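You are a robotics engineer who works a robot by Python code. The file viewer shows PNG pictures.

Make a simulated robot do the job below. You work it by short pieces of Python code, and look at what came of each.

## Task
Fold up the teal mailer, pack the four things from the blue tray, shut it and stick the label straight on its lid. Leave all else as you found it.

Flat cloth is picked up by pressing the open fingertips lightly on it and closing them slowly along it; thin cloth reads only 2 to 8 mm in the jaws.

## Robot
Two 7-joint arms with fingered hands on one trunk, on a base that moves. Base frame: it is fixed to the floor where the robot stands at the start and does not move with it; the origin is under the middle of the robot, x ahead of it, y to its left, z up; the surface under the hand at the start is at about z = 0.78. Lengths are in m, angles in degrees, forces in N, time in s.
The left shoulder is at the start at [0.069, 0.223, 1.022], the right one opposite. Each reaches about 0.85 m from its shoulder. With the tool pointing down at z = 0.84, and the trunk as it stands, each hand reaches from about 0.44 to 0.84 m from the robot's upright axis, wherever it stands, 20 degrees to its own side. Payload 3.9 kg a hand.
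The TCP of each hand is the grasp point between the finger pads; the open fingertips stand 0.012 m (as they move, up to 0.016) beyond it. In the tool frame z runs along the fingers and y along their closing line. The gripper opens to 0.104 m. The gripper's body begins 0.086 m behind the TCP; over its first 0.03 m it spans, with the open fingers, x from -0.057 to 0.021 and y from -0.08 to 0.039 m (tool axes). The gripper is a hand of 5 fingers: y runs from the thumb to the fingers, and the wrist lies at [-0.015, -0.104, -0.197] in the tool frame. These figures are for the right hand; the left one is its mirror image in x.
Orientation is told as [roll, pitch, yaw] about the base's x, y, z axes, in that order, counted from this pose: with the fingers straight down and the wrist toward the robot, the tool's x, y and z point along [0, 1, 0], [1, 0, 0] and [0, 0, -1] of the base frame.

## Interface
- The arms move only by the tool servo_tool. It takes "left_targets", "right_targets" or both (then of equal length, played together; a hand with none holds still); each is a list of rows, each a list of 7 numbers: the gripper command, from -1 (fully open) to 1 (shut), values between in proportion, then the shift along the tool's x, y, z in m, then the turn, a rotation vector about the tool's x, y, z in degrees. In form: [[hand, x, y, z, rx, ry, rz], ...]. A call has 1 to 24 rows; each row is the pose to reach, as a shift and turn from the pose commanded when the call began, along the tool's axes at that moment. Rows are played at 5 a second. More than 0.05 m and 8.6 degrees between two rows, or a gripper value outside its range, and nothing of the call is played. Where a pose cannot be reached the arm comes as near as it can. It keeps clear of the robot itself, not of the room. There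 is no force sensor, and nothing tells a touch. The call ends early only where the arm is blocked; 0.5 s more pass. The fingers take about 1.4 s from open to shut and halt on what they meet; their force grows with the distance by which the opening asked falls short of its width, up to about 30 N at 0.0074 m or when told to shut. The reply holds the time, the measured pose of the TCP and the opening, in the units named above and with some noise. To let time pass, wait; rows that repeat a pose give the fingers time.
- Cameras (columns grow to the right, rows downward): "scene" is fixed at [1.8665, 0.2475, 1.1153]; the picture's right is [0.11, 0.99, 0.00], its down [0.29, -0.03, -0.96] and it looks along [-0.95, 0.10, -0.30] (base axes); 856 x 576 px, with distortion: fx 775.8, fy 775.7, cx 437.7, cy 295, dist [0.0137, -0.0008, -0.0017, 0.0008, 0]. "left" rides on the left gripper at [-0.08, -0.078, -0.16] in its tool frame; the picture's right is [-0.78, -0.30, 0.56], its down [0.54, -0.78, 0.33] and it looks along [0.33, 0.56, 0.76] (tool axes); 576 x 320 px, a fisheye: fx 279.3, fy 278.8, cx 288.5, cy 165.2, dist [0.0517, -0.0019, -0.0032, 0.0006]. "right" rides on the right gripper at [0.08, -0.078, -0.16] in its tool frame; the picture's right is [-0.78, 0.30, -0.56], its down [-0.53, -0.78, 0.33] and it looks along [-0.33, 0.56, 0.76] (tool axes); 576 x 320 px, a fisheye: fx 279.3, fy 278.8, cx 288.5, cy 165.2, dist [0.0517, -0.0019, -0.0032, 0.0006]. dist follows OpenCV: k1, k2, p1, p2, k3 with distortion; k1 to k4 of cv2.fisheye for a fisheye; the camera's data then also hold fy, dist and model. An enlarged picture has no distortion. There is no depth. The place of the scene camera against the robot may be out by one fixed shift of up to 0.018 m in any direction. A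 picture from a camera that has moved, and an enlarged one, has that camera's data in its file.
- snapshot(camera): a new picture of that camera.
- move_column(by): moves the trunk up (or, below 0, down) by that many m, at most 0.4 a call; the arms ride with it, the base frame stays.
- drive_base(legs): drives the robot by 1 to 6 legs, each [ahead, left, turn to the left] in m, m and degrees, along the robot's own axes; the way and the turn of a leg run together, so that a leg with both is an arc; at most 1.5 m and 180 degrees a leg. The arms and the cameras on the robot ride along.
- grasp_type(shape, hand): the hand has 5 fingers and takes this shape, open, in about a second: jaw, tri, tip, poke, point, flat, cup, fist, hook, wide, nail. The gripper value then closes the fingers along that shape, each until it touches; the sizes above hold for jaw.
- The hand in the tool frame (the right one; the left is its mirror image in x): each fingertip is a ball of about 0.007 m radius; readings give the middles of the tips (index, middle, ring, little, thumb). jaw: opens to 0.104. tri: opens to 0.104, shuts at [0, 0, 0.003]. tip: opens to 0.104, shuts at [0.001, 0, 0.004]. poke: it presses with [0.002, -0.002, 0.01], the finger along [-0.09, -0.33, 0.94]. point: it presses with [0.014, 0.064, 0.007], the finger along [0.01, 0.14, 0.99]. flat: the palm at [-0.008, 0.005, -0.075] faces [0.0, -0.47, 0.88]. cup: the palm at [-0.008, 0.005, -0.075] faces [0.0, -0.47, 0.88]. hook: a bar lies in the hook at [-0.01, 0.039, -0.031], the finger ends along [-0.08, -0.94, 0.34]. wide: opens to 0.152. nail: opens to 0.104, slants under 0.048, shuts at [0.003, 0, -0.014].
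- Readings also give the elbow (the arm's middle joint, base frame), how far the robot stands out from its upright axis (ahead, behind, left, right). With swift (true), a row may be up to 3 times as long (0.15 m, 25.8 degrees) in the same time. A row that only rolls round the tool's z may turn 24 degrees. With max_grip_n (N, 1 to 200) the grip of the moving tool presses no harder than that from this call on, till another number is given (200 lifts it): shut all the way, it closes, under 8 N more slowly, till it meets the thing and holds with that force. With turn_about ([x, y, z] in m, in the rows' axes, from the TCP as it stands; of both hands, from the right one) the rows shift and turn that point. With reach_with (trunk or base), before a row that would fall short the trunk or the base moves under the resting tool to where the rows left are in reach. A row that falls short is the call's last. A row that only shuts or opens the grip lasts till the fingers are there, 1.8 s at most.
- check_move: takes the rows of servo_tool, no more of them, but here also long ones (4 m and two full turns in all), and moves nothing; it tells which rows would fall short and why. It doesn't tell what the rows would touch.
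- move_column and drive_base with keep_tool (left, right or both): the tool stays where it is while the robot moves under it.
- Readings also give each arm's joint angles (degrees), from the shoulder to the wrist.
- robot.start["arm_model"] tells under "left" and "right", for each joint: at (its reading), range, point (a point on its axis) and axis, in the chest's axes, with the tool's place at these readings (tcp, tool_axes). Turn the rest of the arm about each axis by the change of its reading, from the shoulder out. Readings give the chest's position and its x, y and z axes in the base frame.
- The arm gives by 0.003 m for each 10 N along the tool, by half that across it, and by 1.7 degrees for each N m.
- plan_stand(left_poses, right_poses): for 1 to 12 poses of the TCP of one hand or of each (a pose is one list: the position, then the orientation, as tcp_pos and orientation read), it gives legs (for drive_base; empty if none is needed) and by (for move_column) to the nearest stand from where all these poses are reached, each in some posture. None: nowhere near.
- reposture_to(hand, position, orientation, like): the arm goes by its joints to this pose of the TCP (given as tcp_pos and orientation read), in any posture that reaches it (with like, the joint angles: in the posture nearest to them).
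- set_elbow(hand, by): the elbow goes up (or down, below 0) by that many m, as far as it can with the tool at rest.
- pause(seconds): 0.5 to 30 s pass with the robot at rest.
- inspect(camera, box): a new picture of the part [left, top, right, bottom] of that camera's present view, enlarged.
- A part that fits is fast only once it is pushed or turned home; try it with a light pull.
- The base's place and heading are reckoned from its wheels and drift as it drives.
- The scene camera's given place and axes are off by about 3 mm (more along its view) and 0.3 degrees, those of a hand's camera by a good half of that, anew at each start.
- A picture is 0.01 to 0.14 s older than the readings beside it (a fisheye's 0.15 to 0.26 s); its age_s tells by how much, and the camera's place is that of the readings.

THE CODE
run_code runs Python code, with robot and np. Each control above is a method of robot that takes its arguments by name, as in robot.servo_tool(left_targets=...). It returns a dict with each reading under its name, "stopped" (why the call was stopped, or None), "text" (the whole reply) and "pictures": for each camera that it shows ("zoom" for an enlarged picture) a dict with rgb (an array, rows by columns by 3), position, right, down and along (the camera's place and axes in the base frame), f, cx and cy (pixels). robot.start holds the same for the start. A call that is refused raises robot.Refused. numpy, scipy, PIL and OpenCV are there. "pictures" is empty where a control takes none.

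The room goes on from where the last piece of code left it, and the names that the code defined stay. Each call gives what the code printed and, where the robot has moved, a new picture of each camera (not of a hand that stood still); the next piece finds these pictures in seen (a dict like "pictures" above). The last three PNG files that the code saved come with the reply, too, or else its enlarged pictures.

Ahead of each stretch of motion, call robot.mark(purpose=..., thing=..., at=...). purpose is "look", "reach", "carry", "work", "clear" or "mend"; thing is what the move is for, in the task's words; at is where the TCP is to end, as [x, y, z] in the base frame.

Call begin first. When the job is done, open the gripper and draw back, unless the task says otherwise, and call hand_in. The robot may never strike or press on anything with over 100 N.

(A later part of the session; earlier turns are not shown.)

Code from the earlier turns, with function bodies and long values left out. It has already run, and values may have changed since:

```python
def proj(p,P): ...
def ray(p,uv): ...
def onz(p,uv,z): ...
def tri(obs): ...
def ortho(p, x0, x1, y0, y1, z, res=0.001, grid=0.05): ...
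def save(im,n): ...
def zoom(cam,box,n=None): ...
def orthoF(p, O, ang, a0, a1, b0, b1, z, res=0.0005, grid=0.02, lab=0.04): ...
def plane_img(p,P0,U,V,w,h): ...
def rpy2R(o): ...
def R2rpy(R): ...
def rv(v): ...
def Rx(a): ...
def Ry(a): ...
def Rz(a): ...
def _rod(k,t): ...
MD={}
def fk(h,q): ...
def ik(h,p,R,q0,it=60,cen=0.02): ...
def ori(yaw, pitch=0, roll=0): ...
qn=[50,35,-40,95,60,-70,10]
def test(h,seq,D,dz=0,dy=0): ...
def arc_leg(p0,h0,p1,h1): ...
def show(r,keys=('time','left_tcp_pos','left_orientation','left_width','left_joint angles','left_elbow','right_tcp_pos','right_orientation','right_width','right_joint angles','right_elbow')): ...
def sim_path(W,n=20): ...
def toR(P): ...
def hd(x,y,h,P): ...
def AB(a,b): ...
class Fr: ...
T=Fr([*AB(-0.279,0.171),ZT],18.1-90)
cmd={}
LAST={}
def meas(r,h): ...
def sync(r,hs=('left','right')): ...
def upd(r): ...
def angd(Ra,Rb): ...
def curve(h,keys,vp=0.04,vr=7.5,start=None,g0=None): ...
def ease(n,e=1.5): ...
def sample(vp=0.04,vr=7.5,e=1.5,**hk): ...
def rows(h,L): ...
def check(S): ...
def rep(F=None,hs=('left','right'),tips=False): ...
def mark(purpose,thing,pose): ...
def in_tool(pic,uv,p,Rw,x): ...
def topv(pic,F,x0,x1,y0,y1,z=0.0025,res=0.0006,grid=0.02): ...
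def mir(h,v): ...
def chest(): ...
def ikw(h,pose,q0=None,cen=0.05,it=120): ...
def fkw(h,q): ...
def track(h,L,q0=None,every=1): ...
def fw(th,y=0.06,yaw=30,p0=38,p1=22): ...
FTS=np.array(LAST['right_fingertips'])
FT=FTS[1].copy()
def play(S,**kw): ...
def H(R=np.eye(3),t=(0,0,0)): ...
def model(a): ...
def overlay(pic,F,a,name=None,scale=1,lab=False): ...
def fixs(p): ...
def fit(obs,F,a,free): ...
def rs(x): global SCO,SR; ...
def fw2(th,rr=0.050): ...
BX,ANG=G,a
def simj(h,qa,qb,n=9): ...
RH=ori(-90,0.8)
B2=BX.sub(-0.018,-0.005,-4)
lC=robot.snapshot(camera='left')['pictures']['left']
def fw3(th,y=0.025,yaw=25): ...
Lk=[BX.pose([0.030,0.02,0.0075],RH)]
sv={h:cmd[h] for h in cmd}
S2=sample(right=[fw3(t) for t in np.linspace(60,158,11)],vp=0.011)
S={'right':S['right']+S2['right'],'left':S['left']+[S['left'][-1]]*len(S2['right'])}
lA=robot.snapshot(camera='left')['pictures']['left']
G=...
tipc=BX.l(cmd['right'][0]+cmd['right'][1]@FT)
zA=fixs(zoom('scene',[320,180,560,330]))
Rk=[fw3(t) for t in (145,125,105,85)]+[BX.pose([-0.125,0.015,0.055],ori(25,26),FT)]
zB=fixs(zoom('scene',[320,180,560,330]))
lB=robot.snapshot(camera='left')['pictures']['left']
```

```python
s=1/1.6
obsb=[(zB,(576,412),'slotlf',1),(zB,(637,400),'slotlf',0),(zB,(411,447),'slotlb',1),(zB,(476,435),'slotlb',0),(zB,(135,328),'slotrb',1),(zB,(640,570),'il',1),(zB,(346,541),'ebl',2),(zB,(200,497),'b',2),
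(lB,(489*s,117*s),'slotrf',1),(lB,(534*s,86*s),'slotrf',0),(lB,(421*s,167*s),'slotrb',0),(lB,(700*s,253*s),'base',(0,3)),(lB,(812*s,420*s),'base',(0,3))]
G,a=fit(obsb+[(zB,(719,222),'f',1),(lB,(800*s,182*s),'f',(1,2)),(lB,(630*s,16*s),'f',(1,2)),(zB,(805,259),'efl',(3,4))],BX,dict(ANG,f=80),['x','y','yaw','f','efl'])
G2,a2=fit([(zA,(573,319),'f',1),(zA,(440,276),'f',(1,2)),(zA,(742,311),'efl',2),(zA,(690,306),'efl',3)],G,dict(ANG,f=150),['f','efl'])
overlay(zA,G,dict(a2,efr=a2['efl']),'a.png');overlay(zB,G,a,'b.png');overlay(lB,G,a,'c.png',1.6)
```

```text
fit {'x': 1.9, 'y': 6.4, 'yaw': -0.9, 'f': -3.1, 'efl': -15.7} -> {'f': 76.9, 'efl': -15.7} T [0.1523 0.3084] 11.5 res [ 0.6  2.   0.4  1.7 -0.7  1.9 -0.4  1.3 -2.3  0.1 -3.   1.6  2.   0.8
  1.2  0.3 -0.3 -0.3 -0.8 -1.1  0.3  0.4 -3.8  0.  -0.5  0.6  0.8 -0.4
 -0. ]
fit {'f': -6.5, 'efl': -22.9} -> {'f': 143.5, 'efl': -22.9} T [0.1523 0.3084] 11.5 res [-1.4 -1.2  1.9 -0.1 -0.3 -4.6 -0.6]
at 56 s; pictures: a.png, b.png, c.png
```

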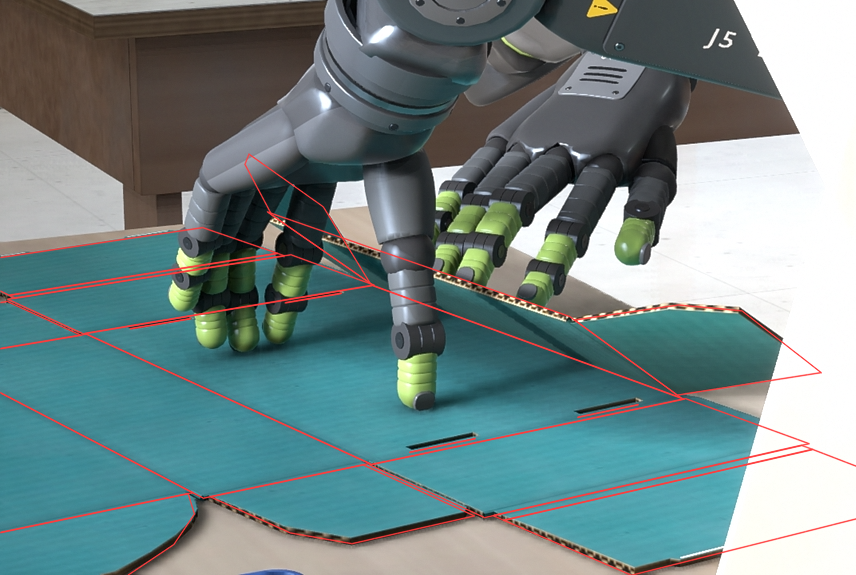

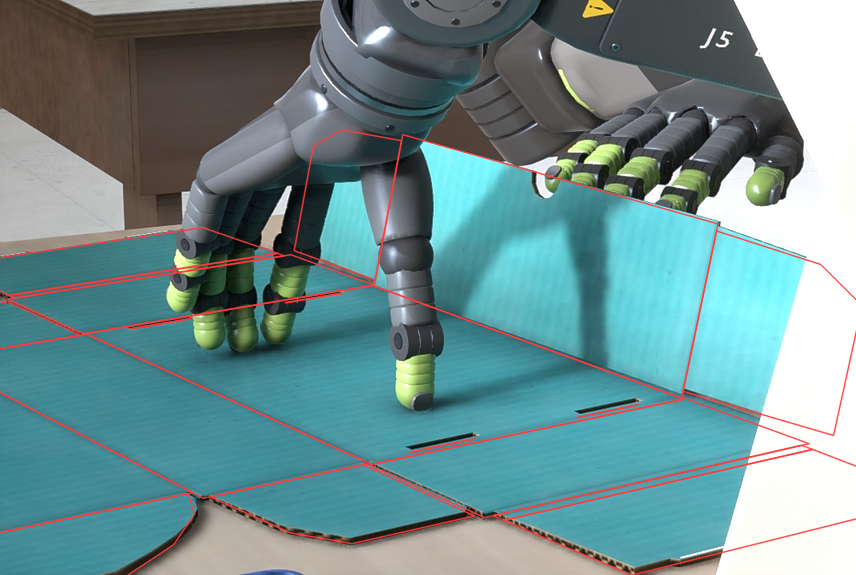

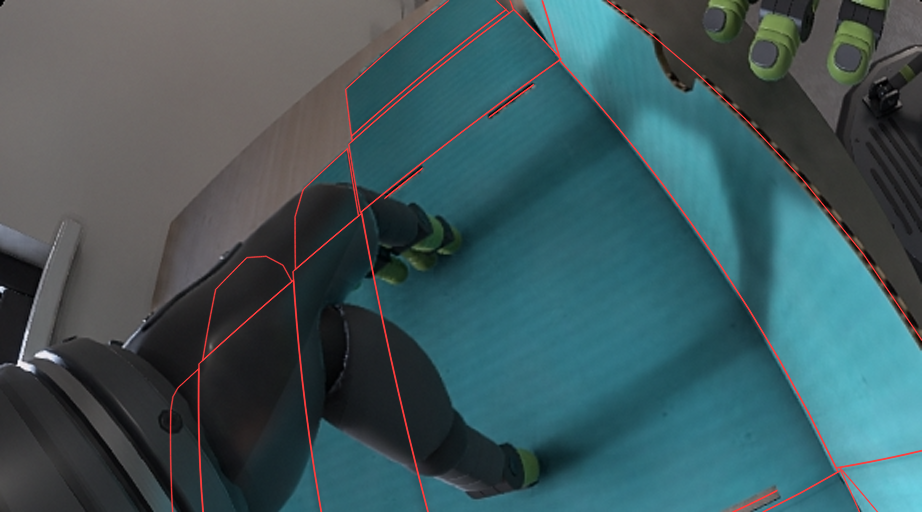

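```python
BX,ANG=G,dict(a,efl=-8,efr=-8)
FTL=mir('left',FT)
def chest_at(x,y,hd):
    rx,ry,rh=LAST['robot x, y, heading'];Cc,Rc=chest();Q=Rz(T.yaw+hd-rh);P=T.w([x,y,0]);P[2]=0
    return P+Q@(Cc-[rx,ry,0]),Q@Rc
def tryposes(h,L,stand,q=None,chain=True,dz=0):
    Cc,Rc=chest_at(*stand);Cc=Cc+[0,0,dz];q=qn if q is None else q
    for nm,pose in L:
        q1,e,a,pts=ik(h,Rc.T@(pose[0]-Cc),Rc.T@pose[1],q,it=100,cen=0.05);W=Cc+pts@Rc.T
        print(' %-6s'%nm,q1.round(0),'err %.3f %.1f'%(e,a),'elb',T.l(W[3]).round(2),'wr',T.l(W[5]).round(2))
        if chain:q=q1
BN_=T.sub(0.10,0.13,0)
Rl=[('under',BN_.pose([0.25,-0.145,-0.04],ori(75,30,90),FT)),('l30',BN_.pose([0.23,-0.125,0.055],ori(80,30,90),FT)),('l90',BN_.pose([0.10,-0.11,0.14],ori(88,22,90),FT)),
('w100',BN_.pose([0.08,-0.04,0.07],ori(90,20,80),FT)),('w140',BN_.pose([0.025,-0.04,0.04],ori(90,20,40),FT)),
('be0',BN_.pose([0.125,-0.155,0.035],ori(90,5,0),FT)),('be160',BN_.pose([0.06,-0.06,0.035],ori(35,0,0),FT)),
('fe0',BN_.pose([-0.11,-0.17,0.04],ori(50,-15,0),FT)),('fe160',BN_.pose([-0.06,-0.06,0.04],ori(70,-25,0),FT)),
('sw0',BN_.pose([0,-0.25,-0.02],ori(80,35),FT)),('sw1',BN_.pose([0,-0.125,0.13],ori(85,15),FT)),('pinch',BN_.pose([0,-0.115,0.03],ori(90,0)))]
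Ll=[('hold',BN_.pose([-0.018,0.03,-0.012],ori(-90,17),FTL))]
for stand in [(-0.39,-0.02,15),(-0.42,0.0,8)]:
    print(stand);tryposes('right',Rl,stand);tryposes('left',Ll,stand)
```

```text
(-0.39, -0.02, 15)
 under  [  73.   20.  -15.    4.  110. -102.  -24.] err 0.031 0.6 elb [ 0.03 -0.25  0.11] wr [ 0.3  -0.29 -0.03]
 l30    [  76.   21.  -14.   14.  108. -105.  -11.] err 0.000 0.0 elb [ 0.04 -0.25  0.13] wr [ 0.33 -0.27  0.05]
 l90    [  59.   26.  -10.   64.  122. -106.   20.] err 0.000 0.0 elb [-0.01 -0.29  0.05] wr [ 0.28 -0.25  0.14]
 w100   [  58.   20.  -18.   59.  114. -104.    2.] err 0.000 0.0 elb [-0.01 -0.26  0.04] wr [ 0.27 -0.17  0.08]
 w140   [ 46.  28. -20.  89. 100. -90. -20.] err 0.000 0.0 elb [-0.06 -0.32  0.01] wr [ 0.19 -0.17  0.11]
 be0    [ 58.  41. -23.  83.  86. -91. -53.] err 0.000 0.0 elb [-0.02 -0.37  0.08] wr [ 0.23 -0.25  0.19]
 be160  [  55.   27.  -43.  129.   34. -103.   42.] err 0.000 0.0 elb [-0.03 -0.3   0.03] wr [-0.01 -0.05  0.21]
 fe0    [ 85.  58. -62. 142.  86. -92.  46.] err 0.047 6.7 elb [-0.02 -0.43  0.19] wr [-0.04 -0.14  0.28]
 fe160  [ 94.  38. -71. 124.  87. -95.  30.] err 0.000 0.0 elb [ 0.04 -0.33  0.21] wr [ 0.   -0.04  0.29]
 sw0    [   6.   75.  -24.  100.  158.  -44. -109.] err 0.000 0.0 elb [-0.18 -0.52  0.14] wr [ 0.06 -0.39  0.01]
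 sw1    [ 55.  66. -33. 120. 105. -63. -29.] err 0.000 0.0 elb [-0.09 -0.48  0.15] wr [ 0.08 -0.24  0.25]
 pinch  [ 72.  40. -53. 108.  83. -77. -18.] err 0.000 0.0 elb [ 0.01 -0.35  0.12] wr [ 0.11 -0.09  0.23]
 hold   [ 59.  33. -39.  73. 103. -91. -79.] err 0.000 0.0 elb [-0.21  0.43  0.06] wr [0.09 0.41 0.1 ]
(-0.42, 0.0, 8)
 under  [  76.   15.  -19.    4.  110. -102.  -21.] err 0.076 2.0 elb [-0.02 -0.25  0.12] wr [ 0.25 -0.29 -0.01]
 l30    [  84.   14.  -17.    4.  107. -106.  -14.] err 0.048 1.5 elb [-0.01 -0.24  0.16] wr [ 0.28 -0.28  0.07]
 l90    [  91.   12.  -77.    4.  162. -113.  -13.] err 0.045 5.9 elb [ 0.   -0.22  0.18] wr [ 0.3  -0.24  0.12]
 w100   [  87.    5.  -85.    4.  162. -113.  -27.] err 0.013 0.6 elb [-0.01 -0.18  0.16] wr [ 0.29 -0.17  0.08]
 w140   [  85.    3.  -25.    4.   88. -107.  -62.] err 0.068 8.8 elb [-0.01 -0.18  0.16] wr [ 0.28 -0.15  0.08]
 be0    [ 95.  13. -31.   4.  75. -96. -93.] err 0.049 6.9 elb [ 0.   -0.23  0.22] wr [ 0.3  -0.25  0.19]
 be160  [100. -17. -38.   4.  44. -81. -11.] err 0.183 26.0 elb [-0.03 -0.06  0.25] wr [0.24 0.07 0.24]
 fe0    [ 101.   -6.  -17.    4.   30. -110.  -35.] err 0.278 35.0 elb [-0.01 -0.13  0.25] wr [ 0.29 -0.06  0.25]
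 fe160  [ 104.  -20.  -11.    4.   20. -109.  -40.] err 0.175 22.3 elb [-0.04 -0.06  0.27] wr [0.23 0.08 0.29]
 sw0    [  66.   27.   29.    4.   58. -107. -118.] err 0.098 13.5 elb [-0.06 -0.33  0.09] wr [ 0.18 -0.44 -0.07]
 sw1    [  99.   10.   17.    4.   36. -109.  -85.] err 0.149 19.8 elb [ 0.   -0.23  0.25] wr [ 0.31 -0.25  0.23]
 pinch  [ 98.  -9.  13.   4.  22. -97. -75.] err 0.114 16.0 elb [-0.01 -0.12  0.24] wr [ 0.28 -0.04  0.22]
 hold   [ 56.  38. -36.  75. 104. -88. -78.] err 0.000 0.0 elb [-0.21  0.45  0.06] wr [0.09 0.41 0.1 ]
at 56 s; pictures: none, as the robot has not moved
```

```python
def onwall(th,psi,slant):
    # right flat hand, pads on the back wall's outer face at fold angle th; psi>0: fingers point toward the hinge
    return Ry(-(th-180))@ori(90-psi,30-slant)
def margin(h,q):
    g=MD[h]['rng'];m=np.minimum(q-g[:,0],g[:,1]-q);m[3]=min(m[3],(q[3]-10)*0.7);return m.min()
def score(h,L,stand,seeds,dz=0):
    Cc,Rc=chest_at(*stand);Cc=Cc+[0,0,dz];out=[]
    for nm,pose in L:
        best=-99
        for q in seeds:
            q1,e,a,pts=ik(h,Rc.T@(pose[0]-Cc),Rc.T@pose[1],q,it=50,cen=0.06)
            m=margin(h,q1) if e<0.002 else -e*500
            best=max(best,m)
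            if best>0:break
        out.append(round(best))
    return out
print(R2rpy(onwall(140,0,10)).round(),R2rpy(ori(90,20,40)).round())
Rl=[('under',BN_.pose([0.225,-0.145,-0.04],ori(55,30,90),FT)),('l30',BN_.pose([0.21,-0.125,0.045],ori(62,30,90),FT)),('l90',BN_.pose([0.09,-0.11,0.13],onwall(105,25,0),FT)),
('w100',BN_.pose([0.075,-0.05,0.07],onwall(108,25,3),FT)),('w140',BN_.pose([0.03,-0.05,0.04],onwall(145,25,8),FT)),
('be0',BN_.pose([0.125,-0.155,0.035],ori(85,5,0),FT)),('be160',BN_.pose([0.06,-0.06,0.035],ori(40,0,0),FT)),
('fe0',BN_.pose([-0.11,-0.17,0.04],ori(70,-10,0),FT)),('fe160',BN_.pose([-0.06,-0.06,0.04],ori(80,-25,0),FT)),
('sw0',BN_.pose([0,-0.25,-0.02],ori(80,35),FT)),('sw1',BN_.pose([0,-0.125,0.13],ori(85,15),FT)),('pinch',BN_.pose([0,-0.115,0.03],ori(90,0)))]
print([n for n,_ in Rl])
for stand in [(-0.44,0.05,0),(-0.42,0.0,8),(-0.42,-0.02,15),(-0.39,-0.02,15),(-0.42,-0.08,20),(-0.40,-0.08,25),(-0.38,-0.14,30),(-0.42,0.04,20)]:
    print(stand,score('right',Rl,stand,[qn,[55,35,-25,70,105,-90,-20]]),score('left',Ll,stand,[[59,33,-39,73,103,-91,-79]]))
```

```text
[ 42. -15.  77.] [ 42. -15.  77.]
['under', 'l30', 'l90', 'w100', 'w140', 'be0', 'be160', 'fe0', 'fe160', 'sw0', 'sw1', 'pinch']
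(-0.44, 0.05, 0) [-11, -9, 10, 16, 35, 26, 30, 15, 11, 36, 31, 29] [34]
(-0.42, 0.0, 8) [21, 29, 17, 22, 39, 30, 25, 5, 9, 43, 37, 31] [28]
(-0.42, -0.02, 15) [30, 36, 20, 25, 35, 33, 21, -4, 9, 38, 31, 32] [24]
(-0.39, -0.02, 15) [37, 43, 22, 27, 29, 34, 15, -14, 8, 35, 24, 32] [25]
(-0.42, -0.08, 20) [35, 41, 24, 29, 34, 36, 21, -7, 8, 39, 27, 33] [17]
(-0.4, -0.08, 25) [43, 47, 27, 32, 25, 40, 15, -19, 7, 35, 19, 33] [16]
(-0.38, -0.14, 30) [48, 50, 32, 36, 22, 41, 12, -23, 7, 28, 13, 32] [3]
(-0.42, 0.04, 20) [31, 38, 18, 24, 30, 33, 12, -7, 9, 29, 30, 33] [27]
at 56 s; pictures: none, as the robot has not moved
```

```python
def gw(w): return float(np.clip(1-2*w/0.104,-1,1))
def wallpt(r_,y): return [-0.079-r_*np.cos(np.radians(77)),y,0.00125+r_*np.sin(np.radians(77))]
Lk=[(*BX.pose([0.018,0.022,0.06],ori(-80,2)),-1),(*BX.pose([-0.05,0.03,0.112],ori(-35,9)),gw(0.07)),(*BX.pose(wallpt(0.10,0.03),ori(-3,13)),gw(0.045)),(*BX.pose(wallpt(0.045,0.03),ori(0,13)),gw(0.035))]
Rk=[T.pose([-0.03,0.2,0.09],ori(45,22),FT),T.pose([0.0,0.0,0.13],ori(55,18,20),FT),T.pose([0.03,-0.06,0.14],ori(58,20,40),FT)]
S=sample(left=Lk,right=Rk,vp=0.04,vr=8)
track('right',S['right'],every=4)
if check(S):
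    mark('reach','teal mailer front wall',Lk[-1][0]);play(S);rep(tips=True)
    lB=robot.snapshot(camera='left')['pictures']['left'];overlay(lB,BX,ANG,'c.png',1.6)
```

```text
0 [ 62.  20. -80. 129.   3. -77.  60.] err 0.000 0.0 elb [-0.15 -0.18  0.04] wr [-0.19  0.11  0.13]
  3 [ 66.  36. -73. 142.  22. -72.  54.] err 0.021 1.5 elb [-0.16 -0.26  0.08] wr [-0.19  0.03  0.17]
  4 [ 69.  47. -70. 142.  34. -61.  50.] err 0.026 2.6 elb [-0.19 -0.31  0.12] wr [-0.17 -0.02  0.18]
  5 [ 72.  58. -69. 142.  47. -49.  44.] err 0.023 2.7 elb [-0.22 -0.36  0.15] wr [-0.16 -0.06  0.19]
  6 [ 73.  69. -68. 142.  61. -40.  34.] err 0.013 1.7 elb [-0.27 -0.39  0.18] wr [-0.15 -0.11  0.2 ]
  8 [ 76.  84. -67. 136. 101. -34.  -1.] err 0.000 0.0 elb [-0.34 -0.41  0.22] wr [-0.14 -0.18  0.22]
  12 [ 73.  85. -64. 109. 147. -57. -32.] err 0.000 0.0 elb [-0.34 -0.41  0.23] wr [-0.06 -0.3   0.21]
  13 [ 72.  84. -64. 106. 149. -60. -32.] err 0.000 0.0 elb [-0.34 -0.41  0.22] wr [-0.05 -0.31  0.21]
check(14 rows): right hand would fall short: row 4, 5, 6, 7, 8, 9, 10, 11, 12 (row 4: joint 4 at its end (1 is at the shoulder); short by 0.021 m and 1.0 degrees; another posture of the arm reaches the last pose; with reach_with the robot looks for a place from which the rows are in reach)
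at 58 s; pictures: scene
```

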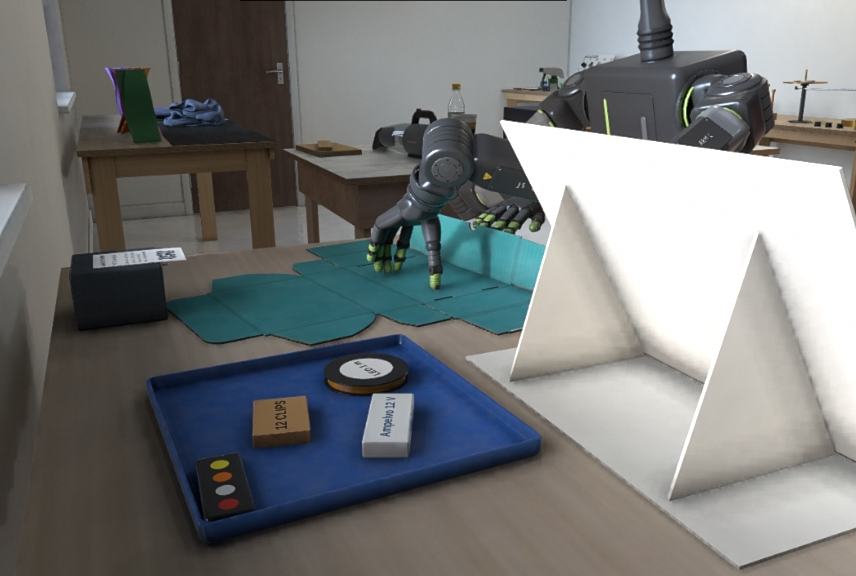

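```python
Rk=[T.pose([0.02,0.22,0.105],ori(50,26),FT),T.pose([0.07,0.08,0.125],ori(58,26,15),FT),T.pose([0.17,-0.04,0.11],ori(55,28,45),FT)]
S=sample(left=Lk,right=Rk,vp=0.04,vr=8)
track('right',S['right'],every=3)
for k in S['right'][:6]: print(BX.l(k[0]+np.array(FTS)@k[1].T)[[2,3]].round(3).tolist())
if check(S):
    mark('reach','teal mailer front wall',Lk[-1][0]);play(S);rep(tips=True)
    lB=robot.snapshot(camera='left')['pictures']['left'];overlay(lB,BX,ANG,'c.png',1.6)
```

```text
0 [ 63.  20. -79. 128.   4. -74.  59.] err 0.000 0.0 elb [-0.15 -0.18  0.05] wr [-0.18  0.11  0.13]
  3 [ 71.  43. -73. 136.  28. -54.  49.] err 0.000 0.0 elb [-0.17 -0.29  0.11] wr [-0.15  0.    0.17]
  6 [ 81.  64. -77. 128.  72. -28.  20.] err 0.000 0.0 elb [-0.24 -0.37  0.19] wr [-0.09 -0.11  0.19]
  9 [ 76.  69. -70. 111. 126. -35. -26.] err 0.000 0.0 elb [-0.26 -0.39  0.19] wr [-0.02 -0.2   0.18]
  12 [ 69.  63. -60.  88. 143. -53. -31.] err 0.000 0.0 elb [-0.25 -0.37  0.16] wr [ 0.04 -0.28  0.15]
  13 [ 68.  61. -58.  84. 144. -56. -30.] err 0.000 0.0 elb [-0.24 -0.37  0.15] wr [ 0.05 -0.29  0.15]
[[-0.128, -0.026, 0.065], [-0.14, -0.058, 0.065]]
[[-0.133, -0.047, 0.083], [-0.143, -0.079, 0.084]]
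[[-0.138, -0.068, 0.098], [-0.145, -0.1, 0.099]]
[[-0.141, -0.091, 0.108], [-0.146, -0.124, 0.108]]
[[-0.14, -0.121, 0.113], [-0.144, -0.154, 0.112]]
[[-0.135, -0.153, 0.117], [-0.139, -0.187, 0.115]]
check(14 rows): every row is in reach
left t 64.6 tcp [-89.5  28.9  43.6] dev mm [-0.4 -1.1 -1.5] deg 0.1 w 0.0391 q [  65   41  -52  127   23 -100   67] elb [-0.19  0.56  0.1 ]
   tips [[-60.1, 23.2, 45.5], [-64.6, 39.4, 45.2], [-65.6, 56.2, 49.1], [-65.7, 71.3, 61.5], [-113.4, 29.1, 35.0]]
right t 64.6 tcp [-150.9 -362.5   68.6] dev mm [ 0.4  1.6 -1.7] deg 0.2 w 0.0 q [ 73  63 -66  84 148 -54 -33] elb [-0.24 -0.37  0.17]
   tips [[-73.8, -337.6, 121.3], [-53.4, -341.9, 105.6], [-47.3, -361.8, 92.6], [-54.6, -390.0, 77.3], [-118.4, -357.1, 145.0]]
at 65 s; pictures: scene, right, left, c.png
```

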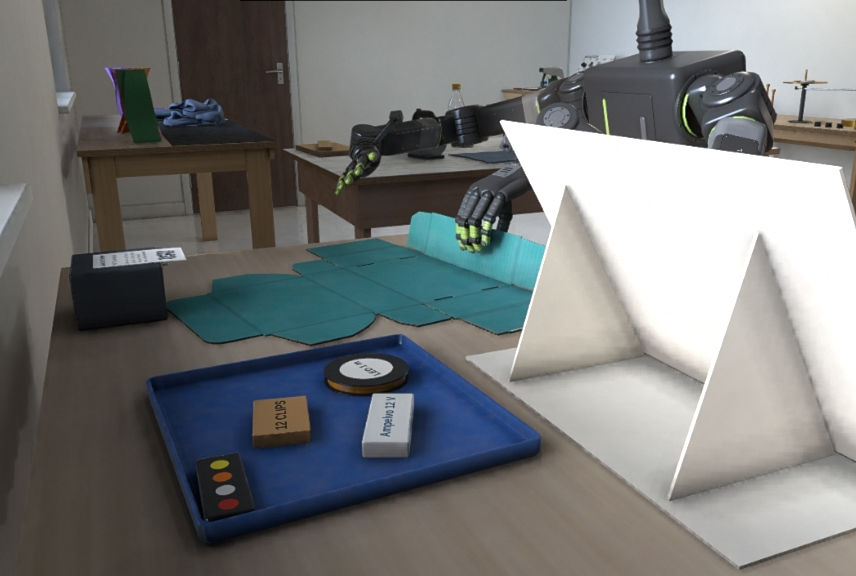

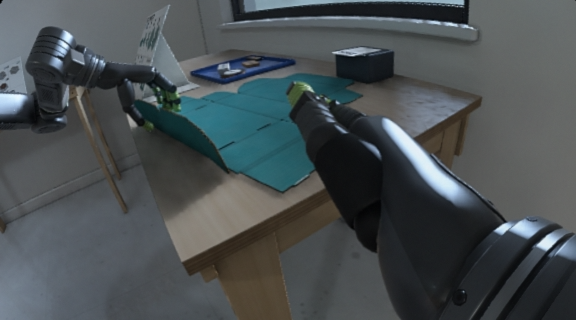

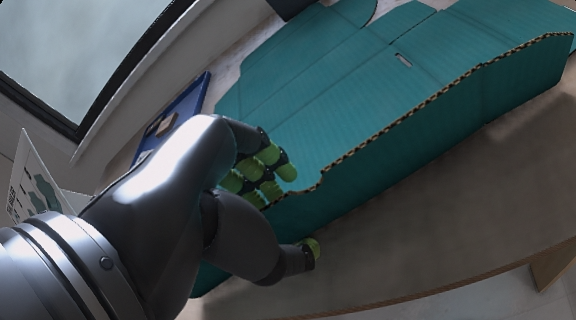

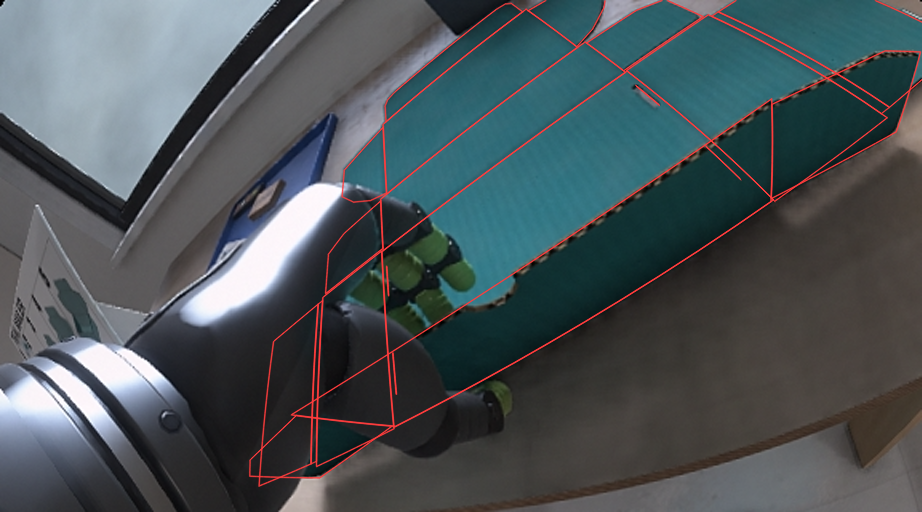

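```python
p0=BX.pose(wallpt(0.045,0.03),ori(0,13))
mark('carry','teal mailer',BN_.pose(wallpt(0.045,0.03),ori(0,13)))
play({'left':[(p0[0],p0[1],1.0)]},max_grip_n=18);rep(hs=['left'],tips=True)
Bm=T.sub(0.128,0.24,7)
Lk=[(*Bm.pose(wallpt(0.045,0.03),ori(0,13)),1),(*BN_.pose(wallpt(0.045,0.03),ori(0,13)),1)]
S=sample(left=Lk,vp=0.022,e=2.5)
if check(S):
    play(S);rep(tips=True)
    lB=robot.snapshot(camera='left')['pictures']['left'];overlay(lB,BN_,ANG,'a.png',1.6)
    rB=zoom('right',[130,40,400,260]);overlay(rB,BN_,ANG,'b.png',1.5)
    zB=fixs(zoom('scene',[140,170,460,330]));overlay(zB,BN_,ANG,'c.png')
```

```text
left t 66.6 tcp [-89.4  28.8  43.3] dev mm [-0.3 -1.2 -1.8] deg 0.1 w 0.0014 q [  65   41  -52  127   23 -100   67] elb [-0.19  0.56  0.1 ]
   tips [[-82.6, 22.2, 40.9], [-82.4, 40.3, 40.9], [-83.8, 56.7, 44.6], [-86.7, 72.0, 55.6], [-98.5, 28.8, 37.9]]
check(10 rows): every row is in reach
left t 69.1 tcp [-167.1 -116.5   44.7] dev mm [ 1.   0.8 -0.4] deg 0.0 w 0.0001 q [  69   18  -64  126   16 -111   70] elb [-0.13  0.45  0.08]
   tips [[-159.9, -124.6, 42.5], [-160.4, -107.0, 42.3], [-161.0, -90.0, 46.4], [-158.3, -75.3, 58.8], [-172.3, -118.0, 41.7]]
right t 69.1 tcp [-150.9 -363.1   69.1] dev mm [ 0.4  1.  -1.2] deg 0.2 w 0.0 q [ 73  63 -66  84 148 -54 -33] elb [-0.24 -0.37  0.17]
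   tips [[-73.6, -339.3, 120.9], [-54.1, -343.1, 107.1], [-47.2, -362.5, 92.9], [-54.6, -390.7, 77.6], [-118.2, -357.8, 145.4]]
at 69 s; pictures: scene, left, a.png, b.png, c.png
```

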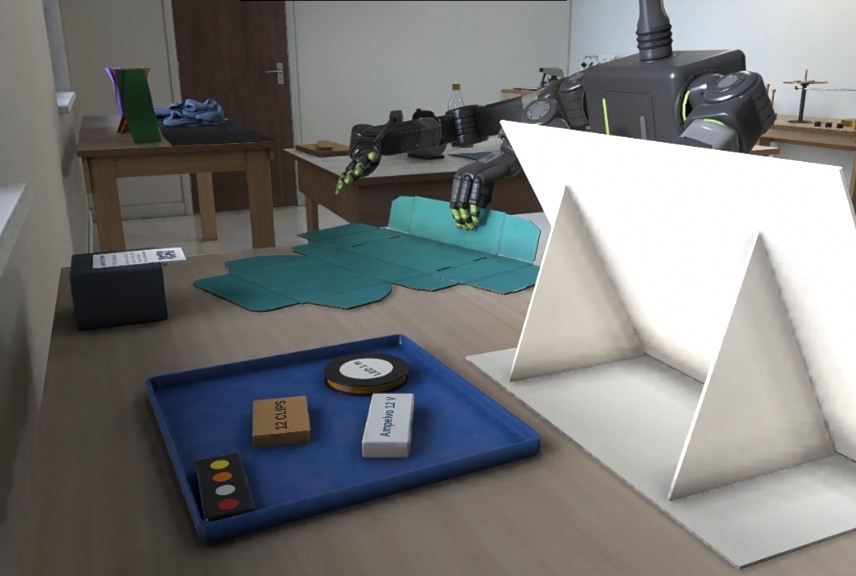

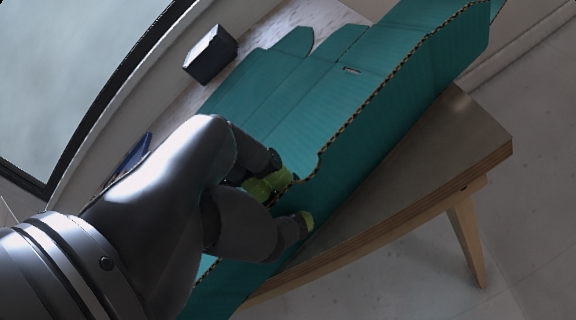

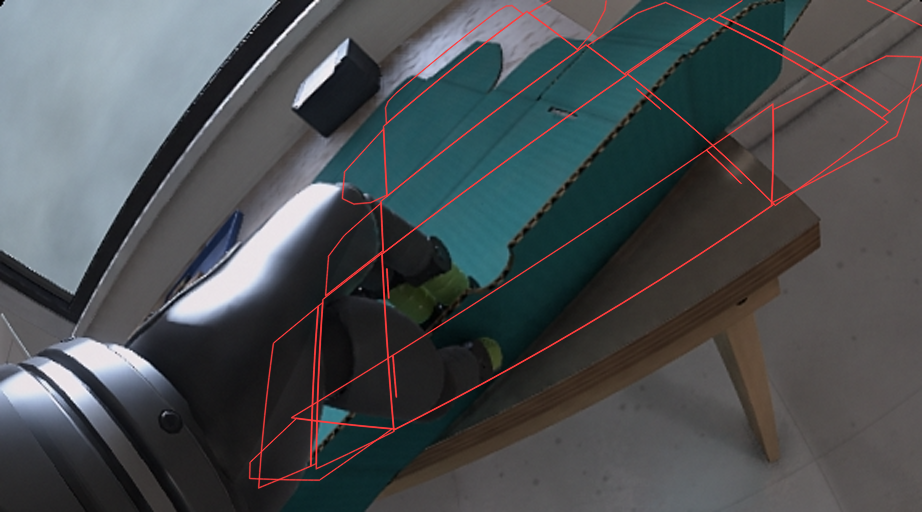

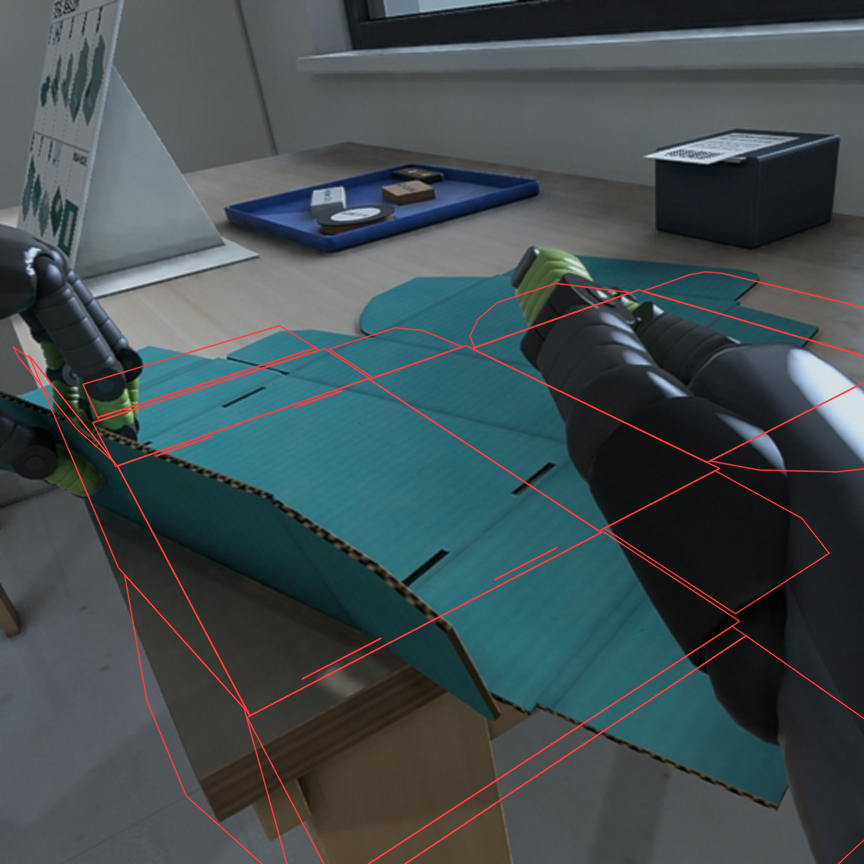

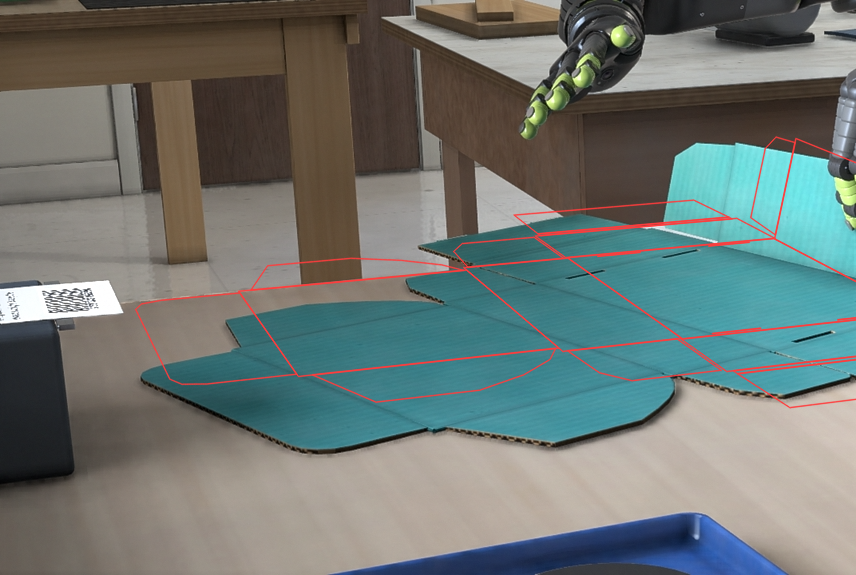

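```python
s=1/1.5
obs=[(zB,(553,445),'dl',4),(zB,(227,321),'dr',4),(zB,(419,247),'ir',2),(zB,(566,278),'slotrb',1),(zB,(605,271),'slotrb',0),(zB,(662,257),'slotrf',1),(zB,(697,251),'slotrf',0),(zB,(778,397),'ebl',2),(zB,(793,341),'slotlb',1),(zB,(735,144),'f',2),
(rB,(553*s,463*s),'slotrb',1),(rB,(513*s,494*s),'slotrb',0),(rB,(447*s,551*s),'slotrf',1),(rB,(264*s,388*s),'slotlb',1),(rB,(222*s,406*s),'slotlb',0),(rB,(779*s,806*s),'ir',1),(rB,(275*s,497*s),'f',2)]
G,a=fit(obs,BN_.sub(0,0.03,20),ANG,['x','y','yaw','f'])
overlay(rB,G,a,'b.png',1.5);overlay(zB,G,a,'c.png');print(G.l(cmd['left'][0]))
```

```text
fit {'x': 6.0, 'y': -1.3, 'yaw': -0.6, 'f': -1.1} -> {'f': 75.8} T [0.1061 0.1608] 19.4 res [ 1.6  0.5 -1.6 -2.5 -2.  -2.5 -0.3  0.3 -1.2 -0.   0.1  1.6  0.   1.
  2.6  0.5 -0.3  2.1  0.2  0.1 -0.4  0.7  1.1  0.7 -0.7  1.4  1.2 -0.2
  2.2  1.1 -3.1  1.  -0.1 -0.3]
[-0.09008306  0.0308741   0.04509665]
at 69 s; pictures: b.png, c.png
```

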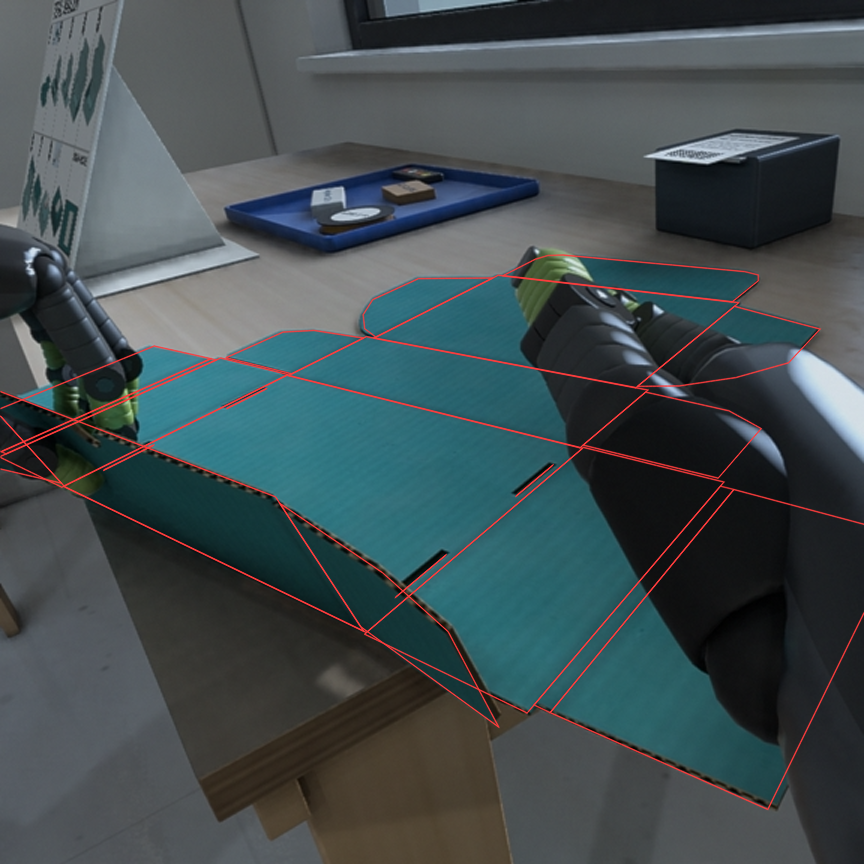

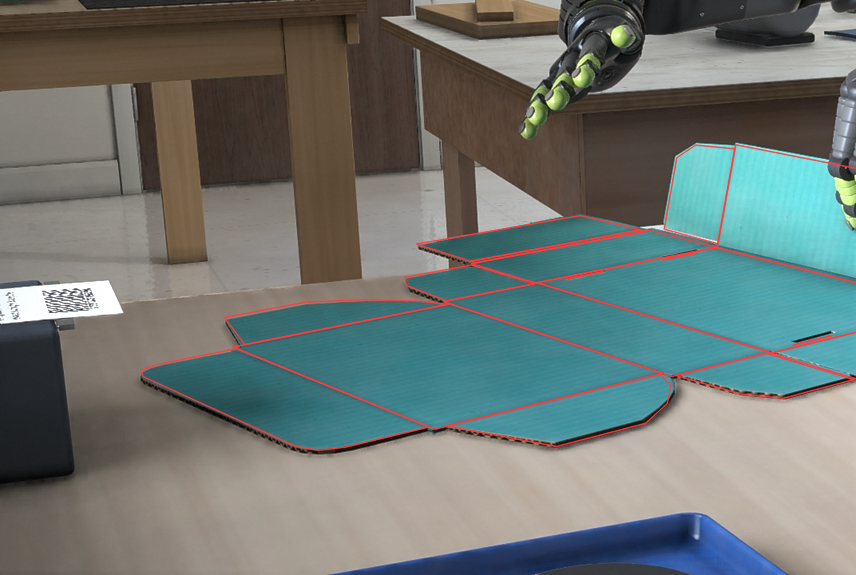

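```python
BX,ANG=G,a
pp=BN_.l(cmd['left'][0])
Lk=[(*BN_.pose(pp+[0,0.004,0],ori(-23,13)),1)]
S=sample(left=Lk,vr=4.5,e=2.5)
if check(S):
    mark('carry','teal mailer',Lk[-1][0]);play(S,max_grip_n=30);rep(hs=['left'],tips=True)
    rB=zoom('right',[130,40,400,260]);overlay(rB,BN_,ANG,'b.png',1.5)
    zB=fixs(zoom('scene',[140,170,460,330]));overlay(zB,BN_,ANG,'c.png')
```

```text
check(8 rows): every row is in reach
left t 71.2 tcp [-89.9  36.2  45. ] dev mm [-1.1  1.6 -0.1] deg 0.2 w 0.0001 q [ 68  30 -60 129  30 -88  53] elb [-0.16  0.51  0.09]
   tips [[-86.6, 25.6, 43.1], [-79.6, 40.1, 42.9], [-71.9, 56.4, 47.4], [-61.1, 66.9, 59.1], [-94.3, 38.1, 42.4]]
at 71 s; pictures: scene, left, b.png, c.png
```

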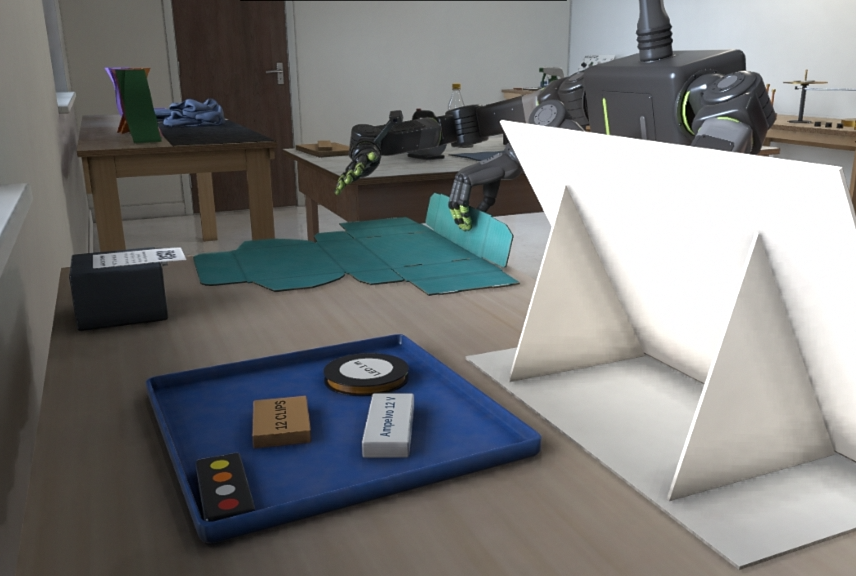

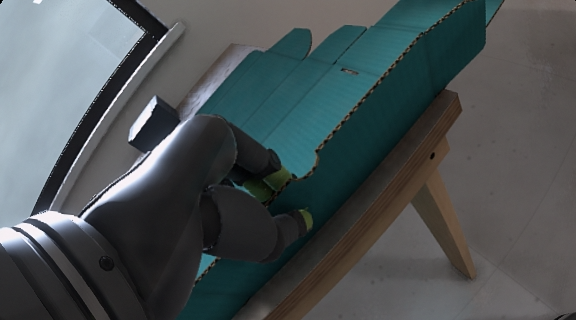

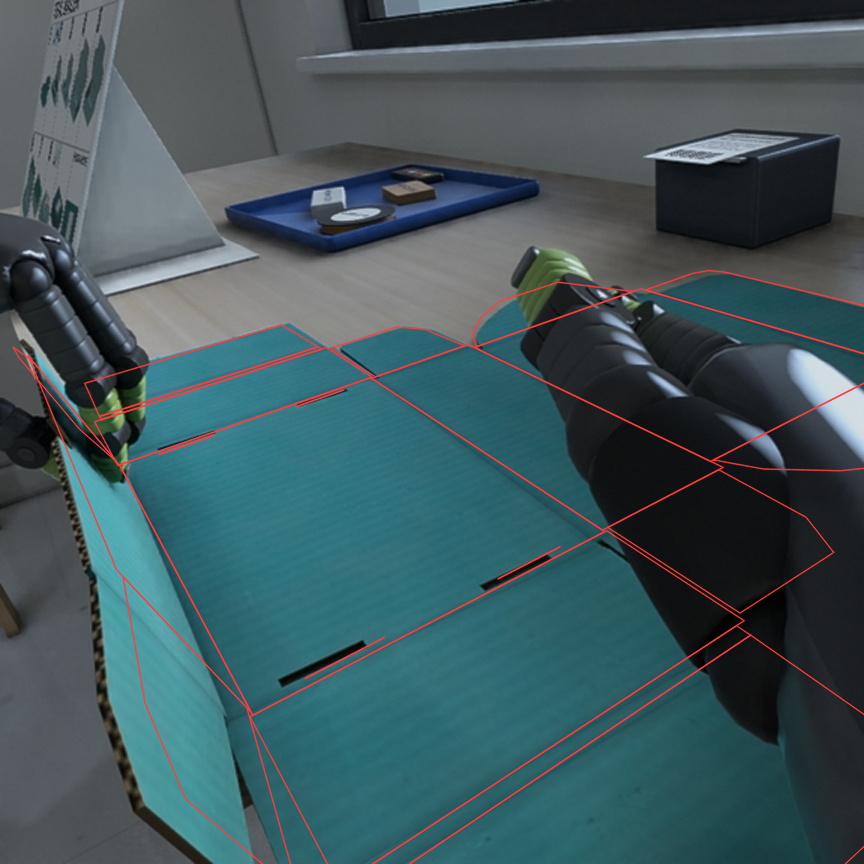

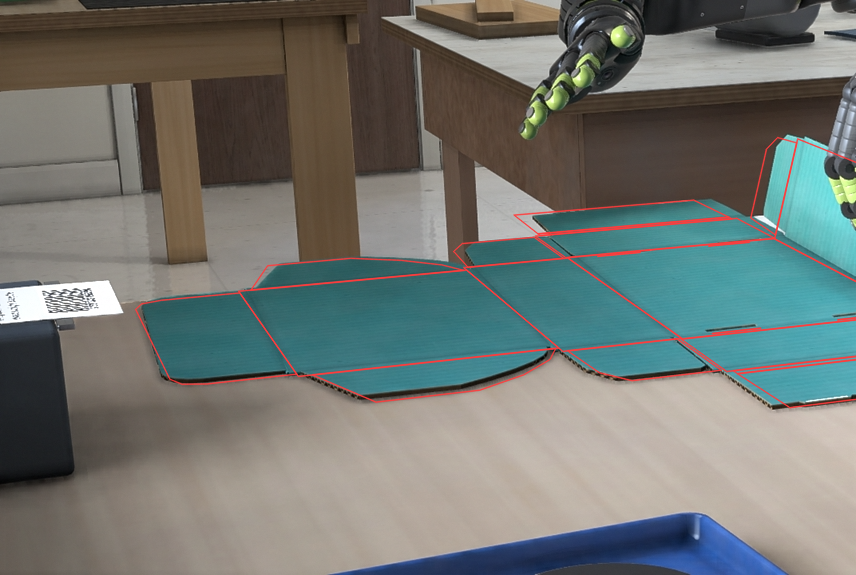

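```python
obs=[(zB,(364,398),'dl',4),(zB,(276,264),'dr',4),(zB,(533,217),'ir',2),(zB,(773,406),'il',1),(zB,(706,331),'slotlb',1),(zB,(756,326),'slotlb',0),(zB,(620,378),'ebl',2),
(rB,(550*s,556*s),'slotrb',1),(rB,(482*s,587*s),'slotrb',0),(rB,(364*s,644*s),'slotrf',1),(rB,(280*s,683*s),'slotrf',0),(rB,(346*s,390*s),'slotlb',1),(rB,(158*s,450*s),'slotlf',0),(rB,(90*s,577*s),'f',2)]
G,a=fit(obs,BN_.sub(0,0,-2.5),ANG,['x','y','yaw','f']);BX,ANG=G,a
def stand_now():
    rx,ry,rh=LAST['robot x, y, heading'];return (*T.l([rx,ry,0])[:2],rh-T.yaw)
def ride(pose,sa,sb):
    A=T.sub(*sa);B=T.sub(*sb);return (B.w(A.l(pose[0])),B.R@A.R.T@pose[1])
def drive_to(*stands,**kw):
    W=[stand_now()]+list(stands)
    legs=[arc_leg(a[:2],a[2],b[:2],b[2]) for a,b in zip(W[:-1],W[1:])]
    s0=stand_now();r=upd(robot.drive_base(legs=legs,**kw));print('stopped',r['stopped'],'stand',np.round(stand_now(),3))
    keep=kw.get('keep_tool')
    for h in cmd:
        if r['stopped']: cmd[h]=meas(r,h)
        elif keep not in (h,'both'): cmd[h]=ride(cmd[h],s0,stand_now())
    return r
stand=(-0.42,-0.01,10)
hov=BX.pose([-0.018,0.05,0.125],ori(-80,12),FTL)
hov0=ride(hov,stand,stand_now());print(BX.l(hov0[0]),R2rpy(BX.R.T@hov0[1]))
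p,R=cmd['left']
play({'left':[(p,R,gw(0.025))]})
Lk=[(p+R@[0,0,-0.055],R,gw(0.035)),(BX.w([-0.075,0.09,0.125]),BX.R@ori(-45,12),gw(0.07)),(*hov0,-1)]
S=sample(left=Lk,vr=8);track('left',S['left'],every=4)
if check(S):
    mark('clear','teal mailer front wall',hov0);play(S)
    mark('reach','teal mailer lid',hov);drive_to(stand)
    r=upd(robot.grasp_type(shape='flat',hand='left'));rep(tips=True)
```

```text
fit {'x': -2.7, 'y': 0.1, 'yaw': 0.2, 'f': 0.0} -> {'f': 75.8} T [0.0973 0.1303] -2.3 res [-0.1 -0.5  2.2 -2.4 -2.1 -3.4  0.2  0.8  1.1  0.9  0.6  1.1  0.2  0.4
 -0.7 -0.3  0.4 -0.1  0.2 -0.1  0.8  0.2  0.8 -0.5  1.3  0.6 -1.  -1.2]
[-0.05667376  0.21367911  0.08446823] [  0.  -12.  -88.7]
  0 [ 71.  29. -59. 130.  33. -91.  54.] err 0.000 0.0 elb [-0.15  0.51  0.1 ] wr [-0.12  0.24  0.24]
  4 [ 77.  44. -48. 121.  70. -72.  18.] err 0.000 0.0 elb [-0.18  0.58  0.15] wr [-0.06  0.34  0.3 ]
  8 [ 74.  49. -44.  97. 106. -78. -40.] err 0.000 0.0 elb [-0.2   0.6   0.15] wr [0.03 0.45 0.28]
  10 [ 74.  48. -44.  86. 112. -88. -58.] err 0.000 0.0 elb [-0.2   0.59  0.15] wr [0.07 0.49 0.26]
check(11 rows): every row is in reach
stopped None stand [-0.418 -0.017  9.4  ]
left t 78.2 tcp [-43.3 141.1  84.2] dev mm [-3.5  6.2 -0.3] deg 0.3 w 0.0 q [ 71  45 -37  86 108 -91 -56] elb [-0.21  0.47  0.13]
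   tips [[-39.5, 55.6, 121.4], [-16.9, 47.6, 120.2], [3.8, 58.6, 124.3], [19.8, 88.0, 128.9], [-83.5, 91.4, 139.3]]
right t 78.2 tcp [  61.1 -270.3   67.7] dev mm [-2.5  7.5 -2.6] deg 0.4 w 0.0 q [ 73  63 -66  84 148 -54 -34] elb [-0.12 -0.48  0.17]
   tips [[123.1, -218.7, 119.6], [145.7, -215.8, 107.3], [156.9, -230.5, 91.6], [160.7, -259.4, 76.4], [89.2, -252.9, 144.1]]
at 78 s; pictures: scene, right, left
```

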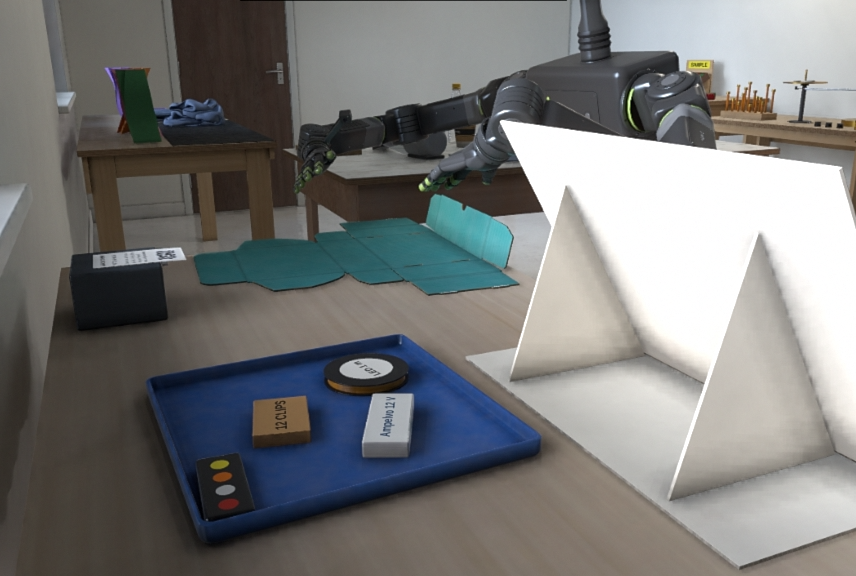

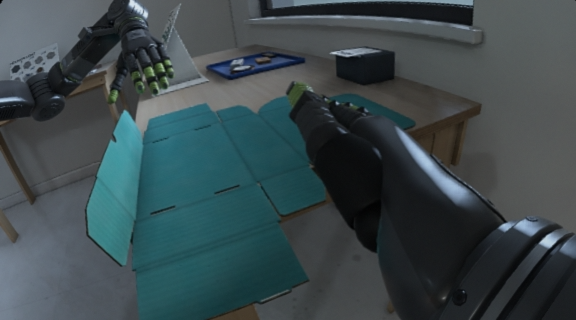

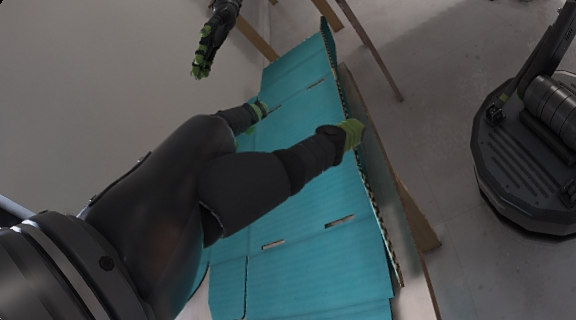

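```python
r=upd(robot.pause(seconds=0.5)) if False else None
sync(LAST);print(stand_now())
rB=zoom('right',[70,80,330,320]);overlay(rB,BX,ANG,'a.png',1.6)
lB=zoom('left',[220,20,460,320]);overlay(lB,BX,ANG,'b.png',1.6)
```

```text
(np.float64(-0.4175982460667739), np.float64(-0.017286320149097388), 9.400000000000006)
at 78 s; pictures: a.png, b.png
```

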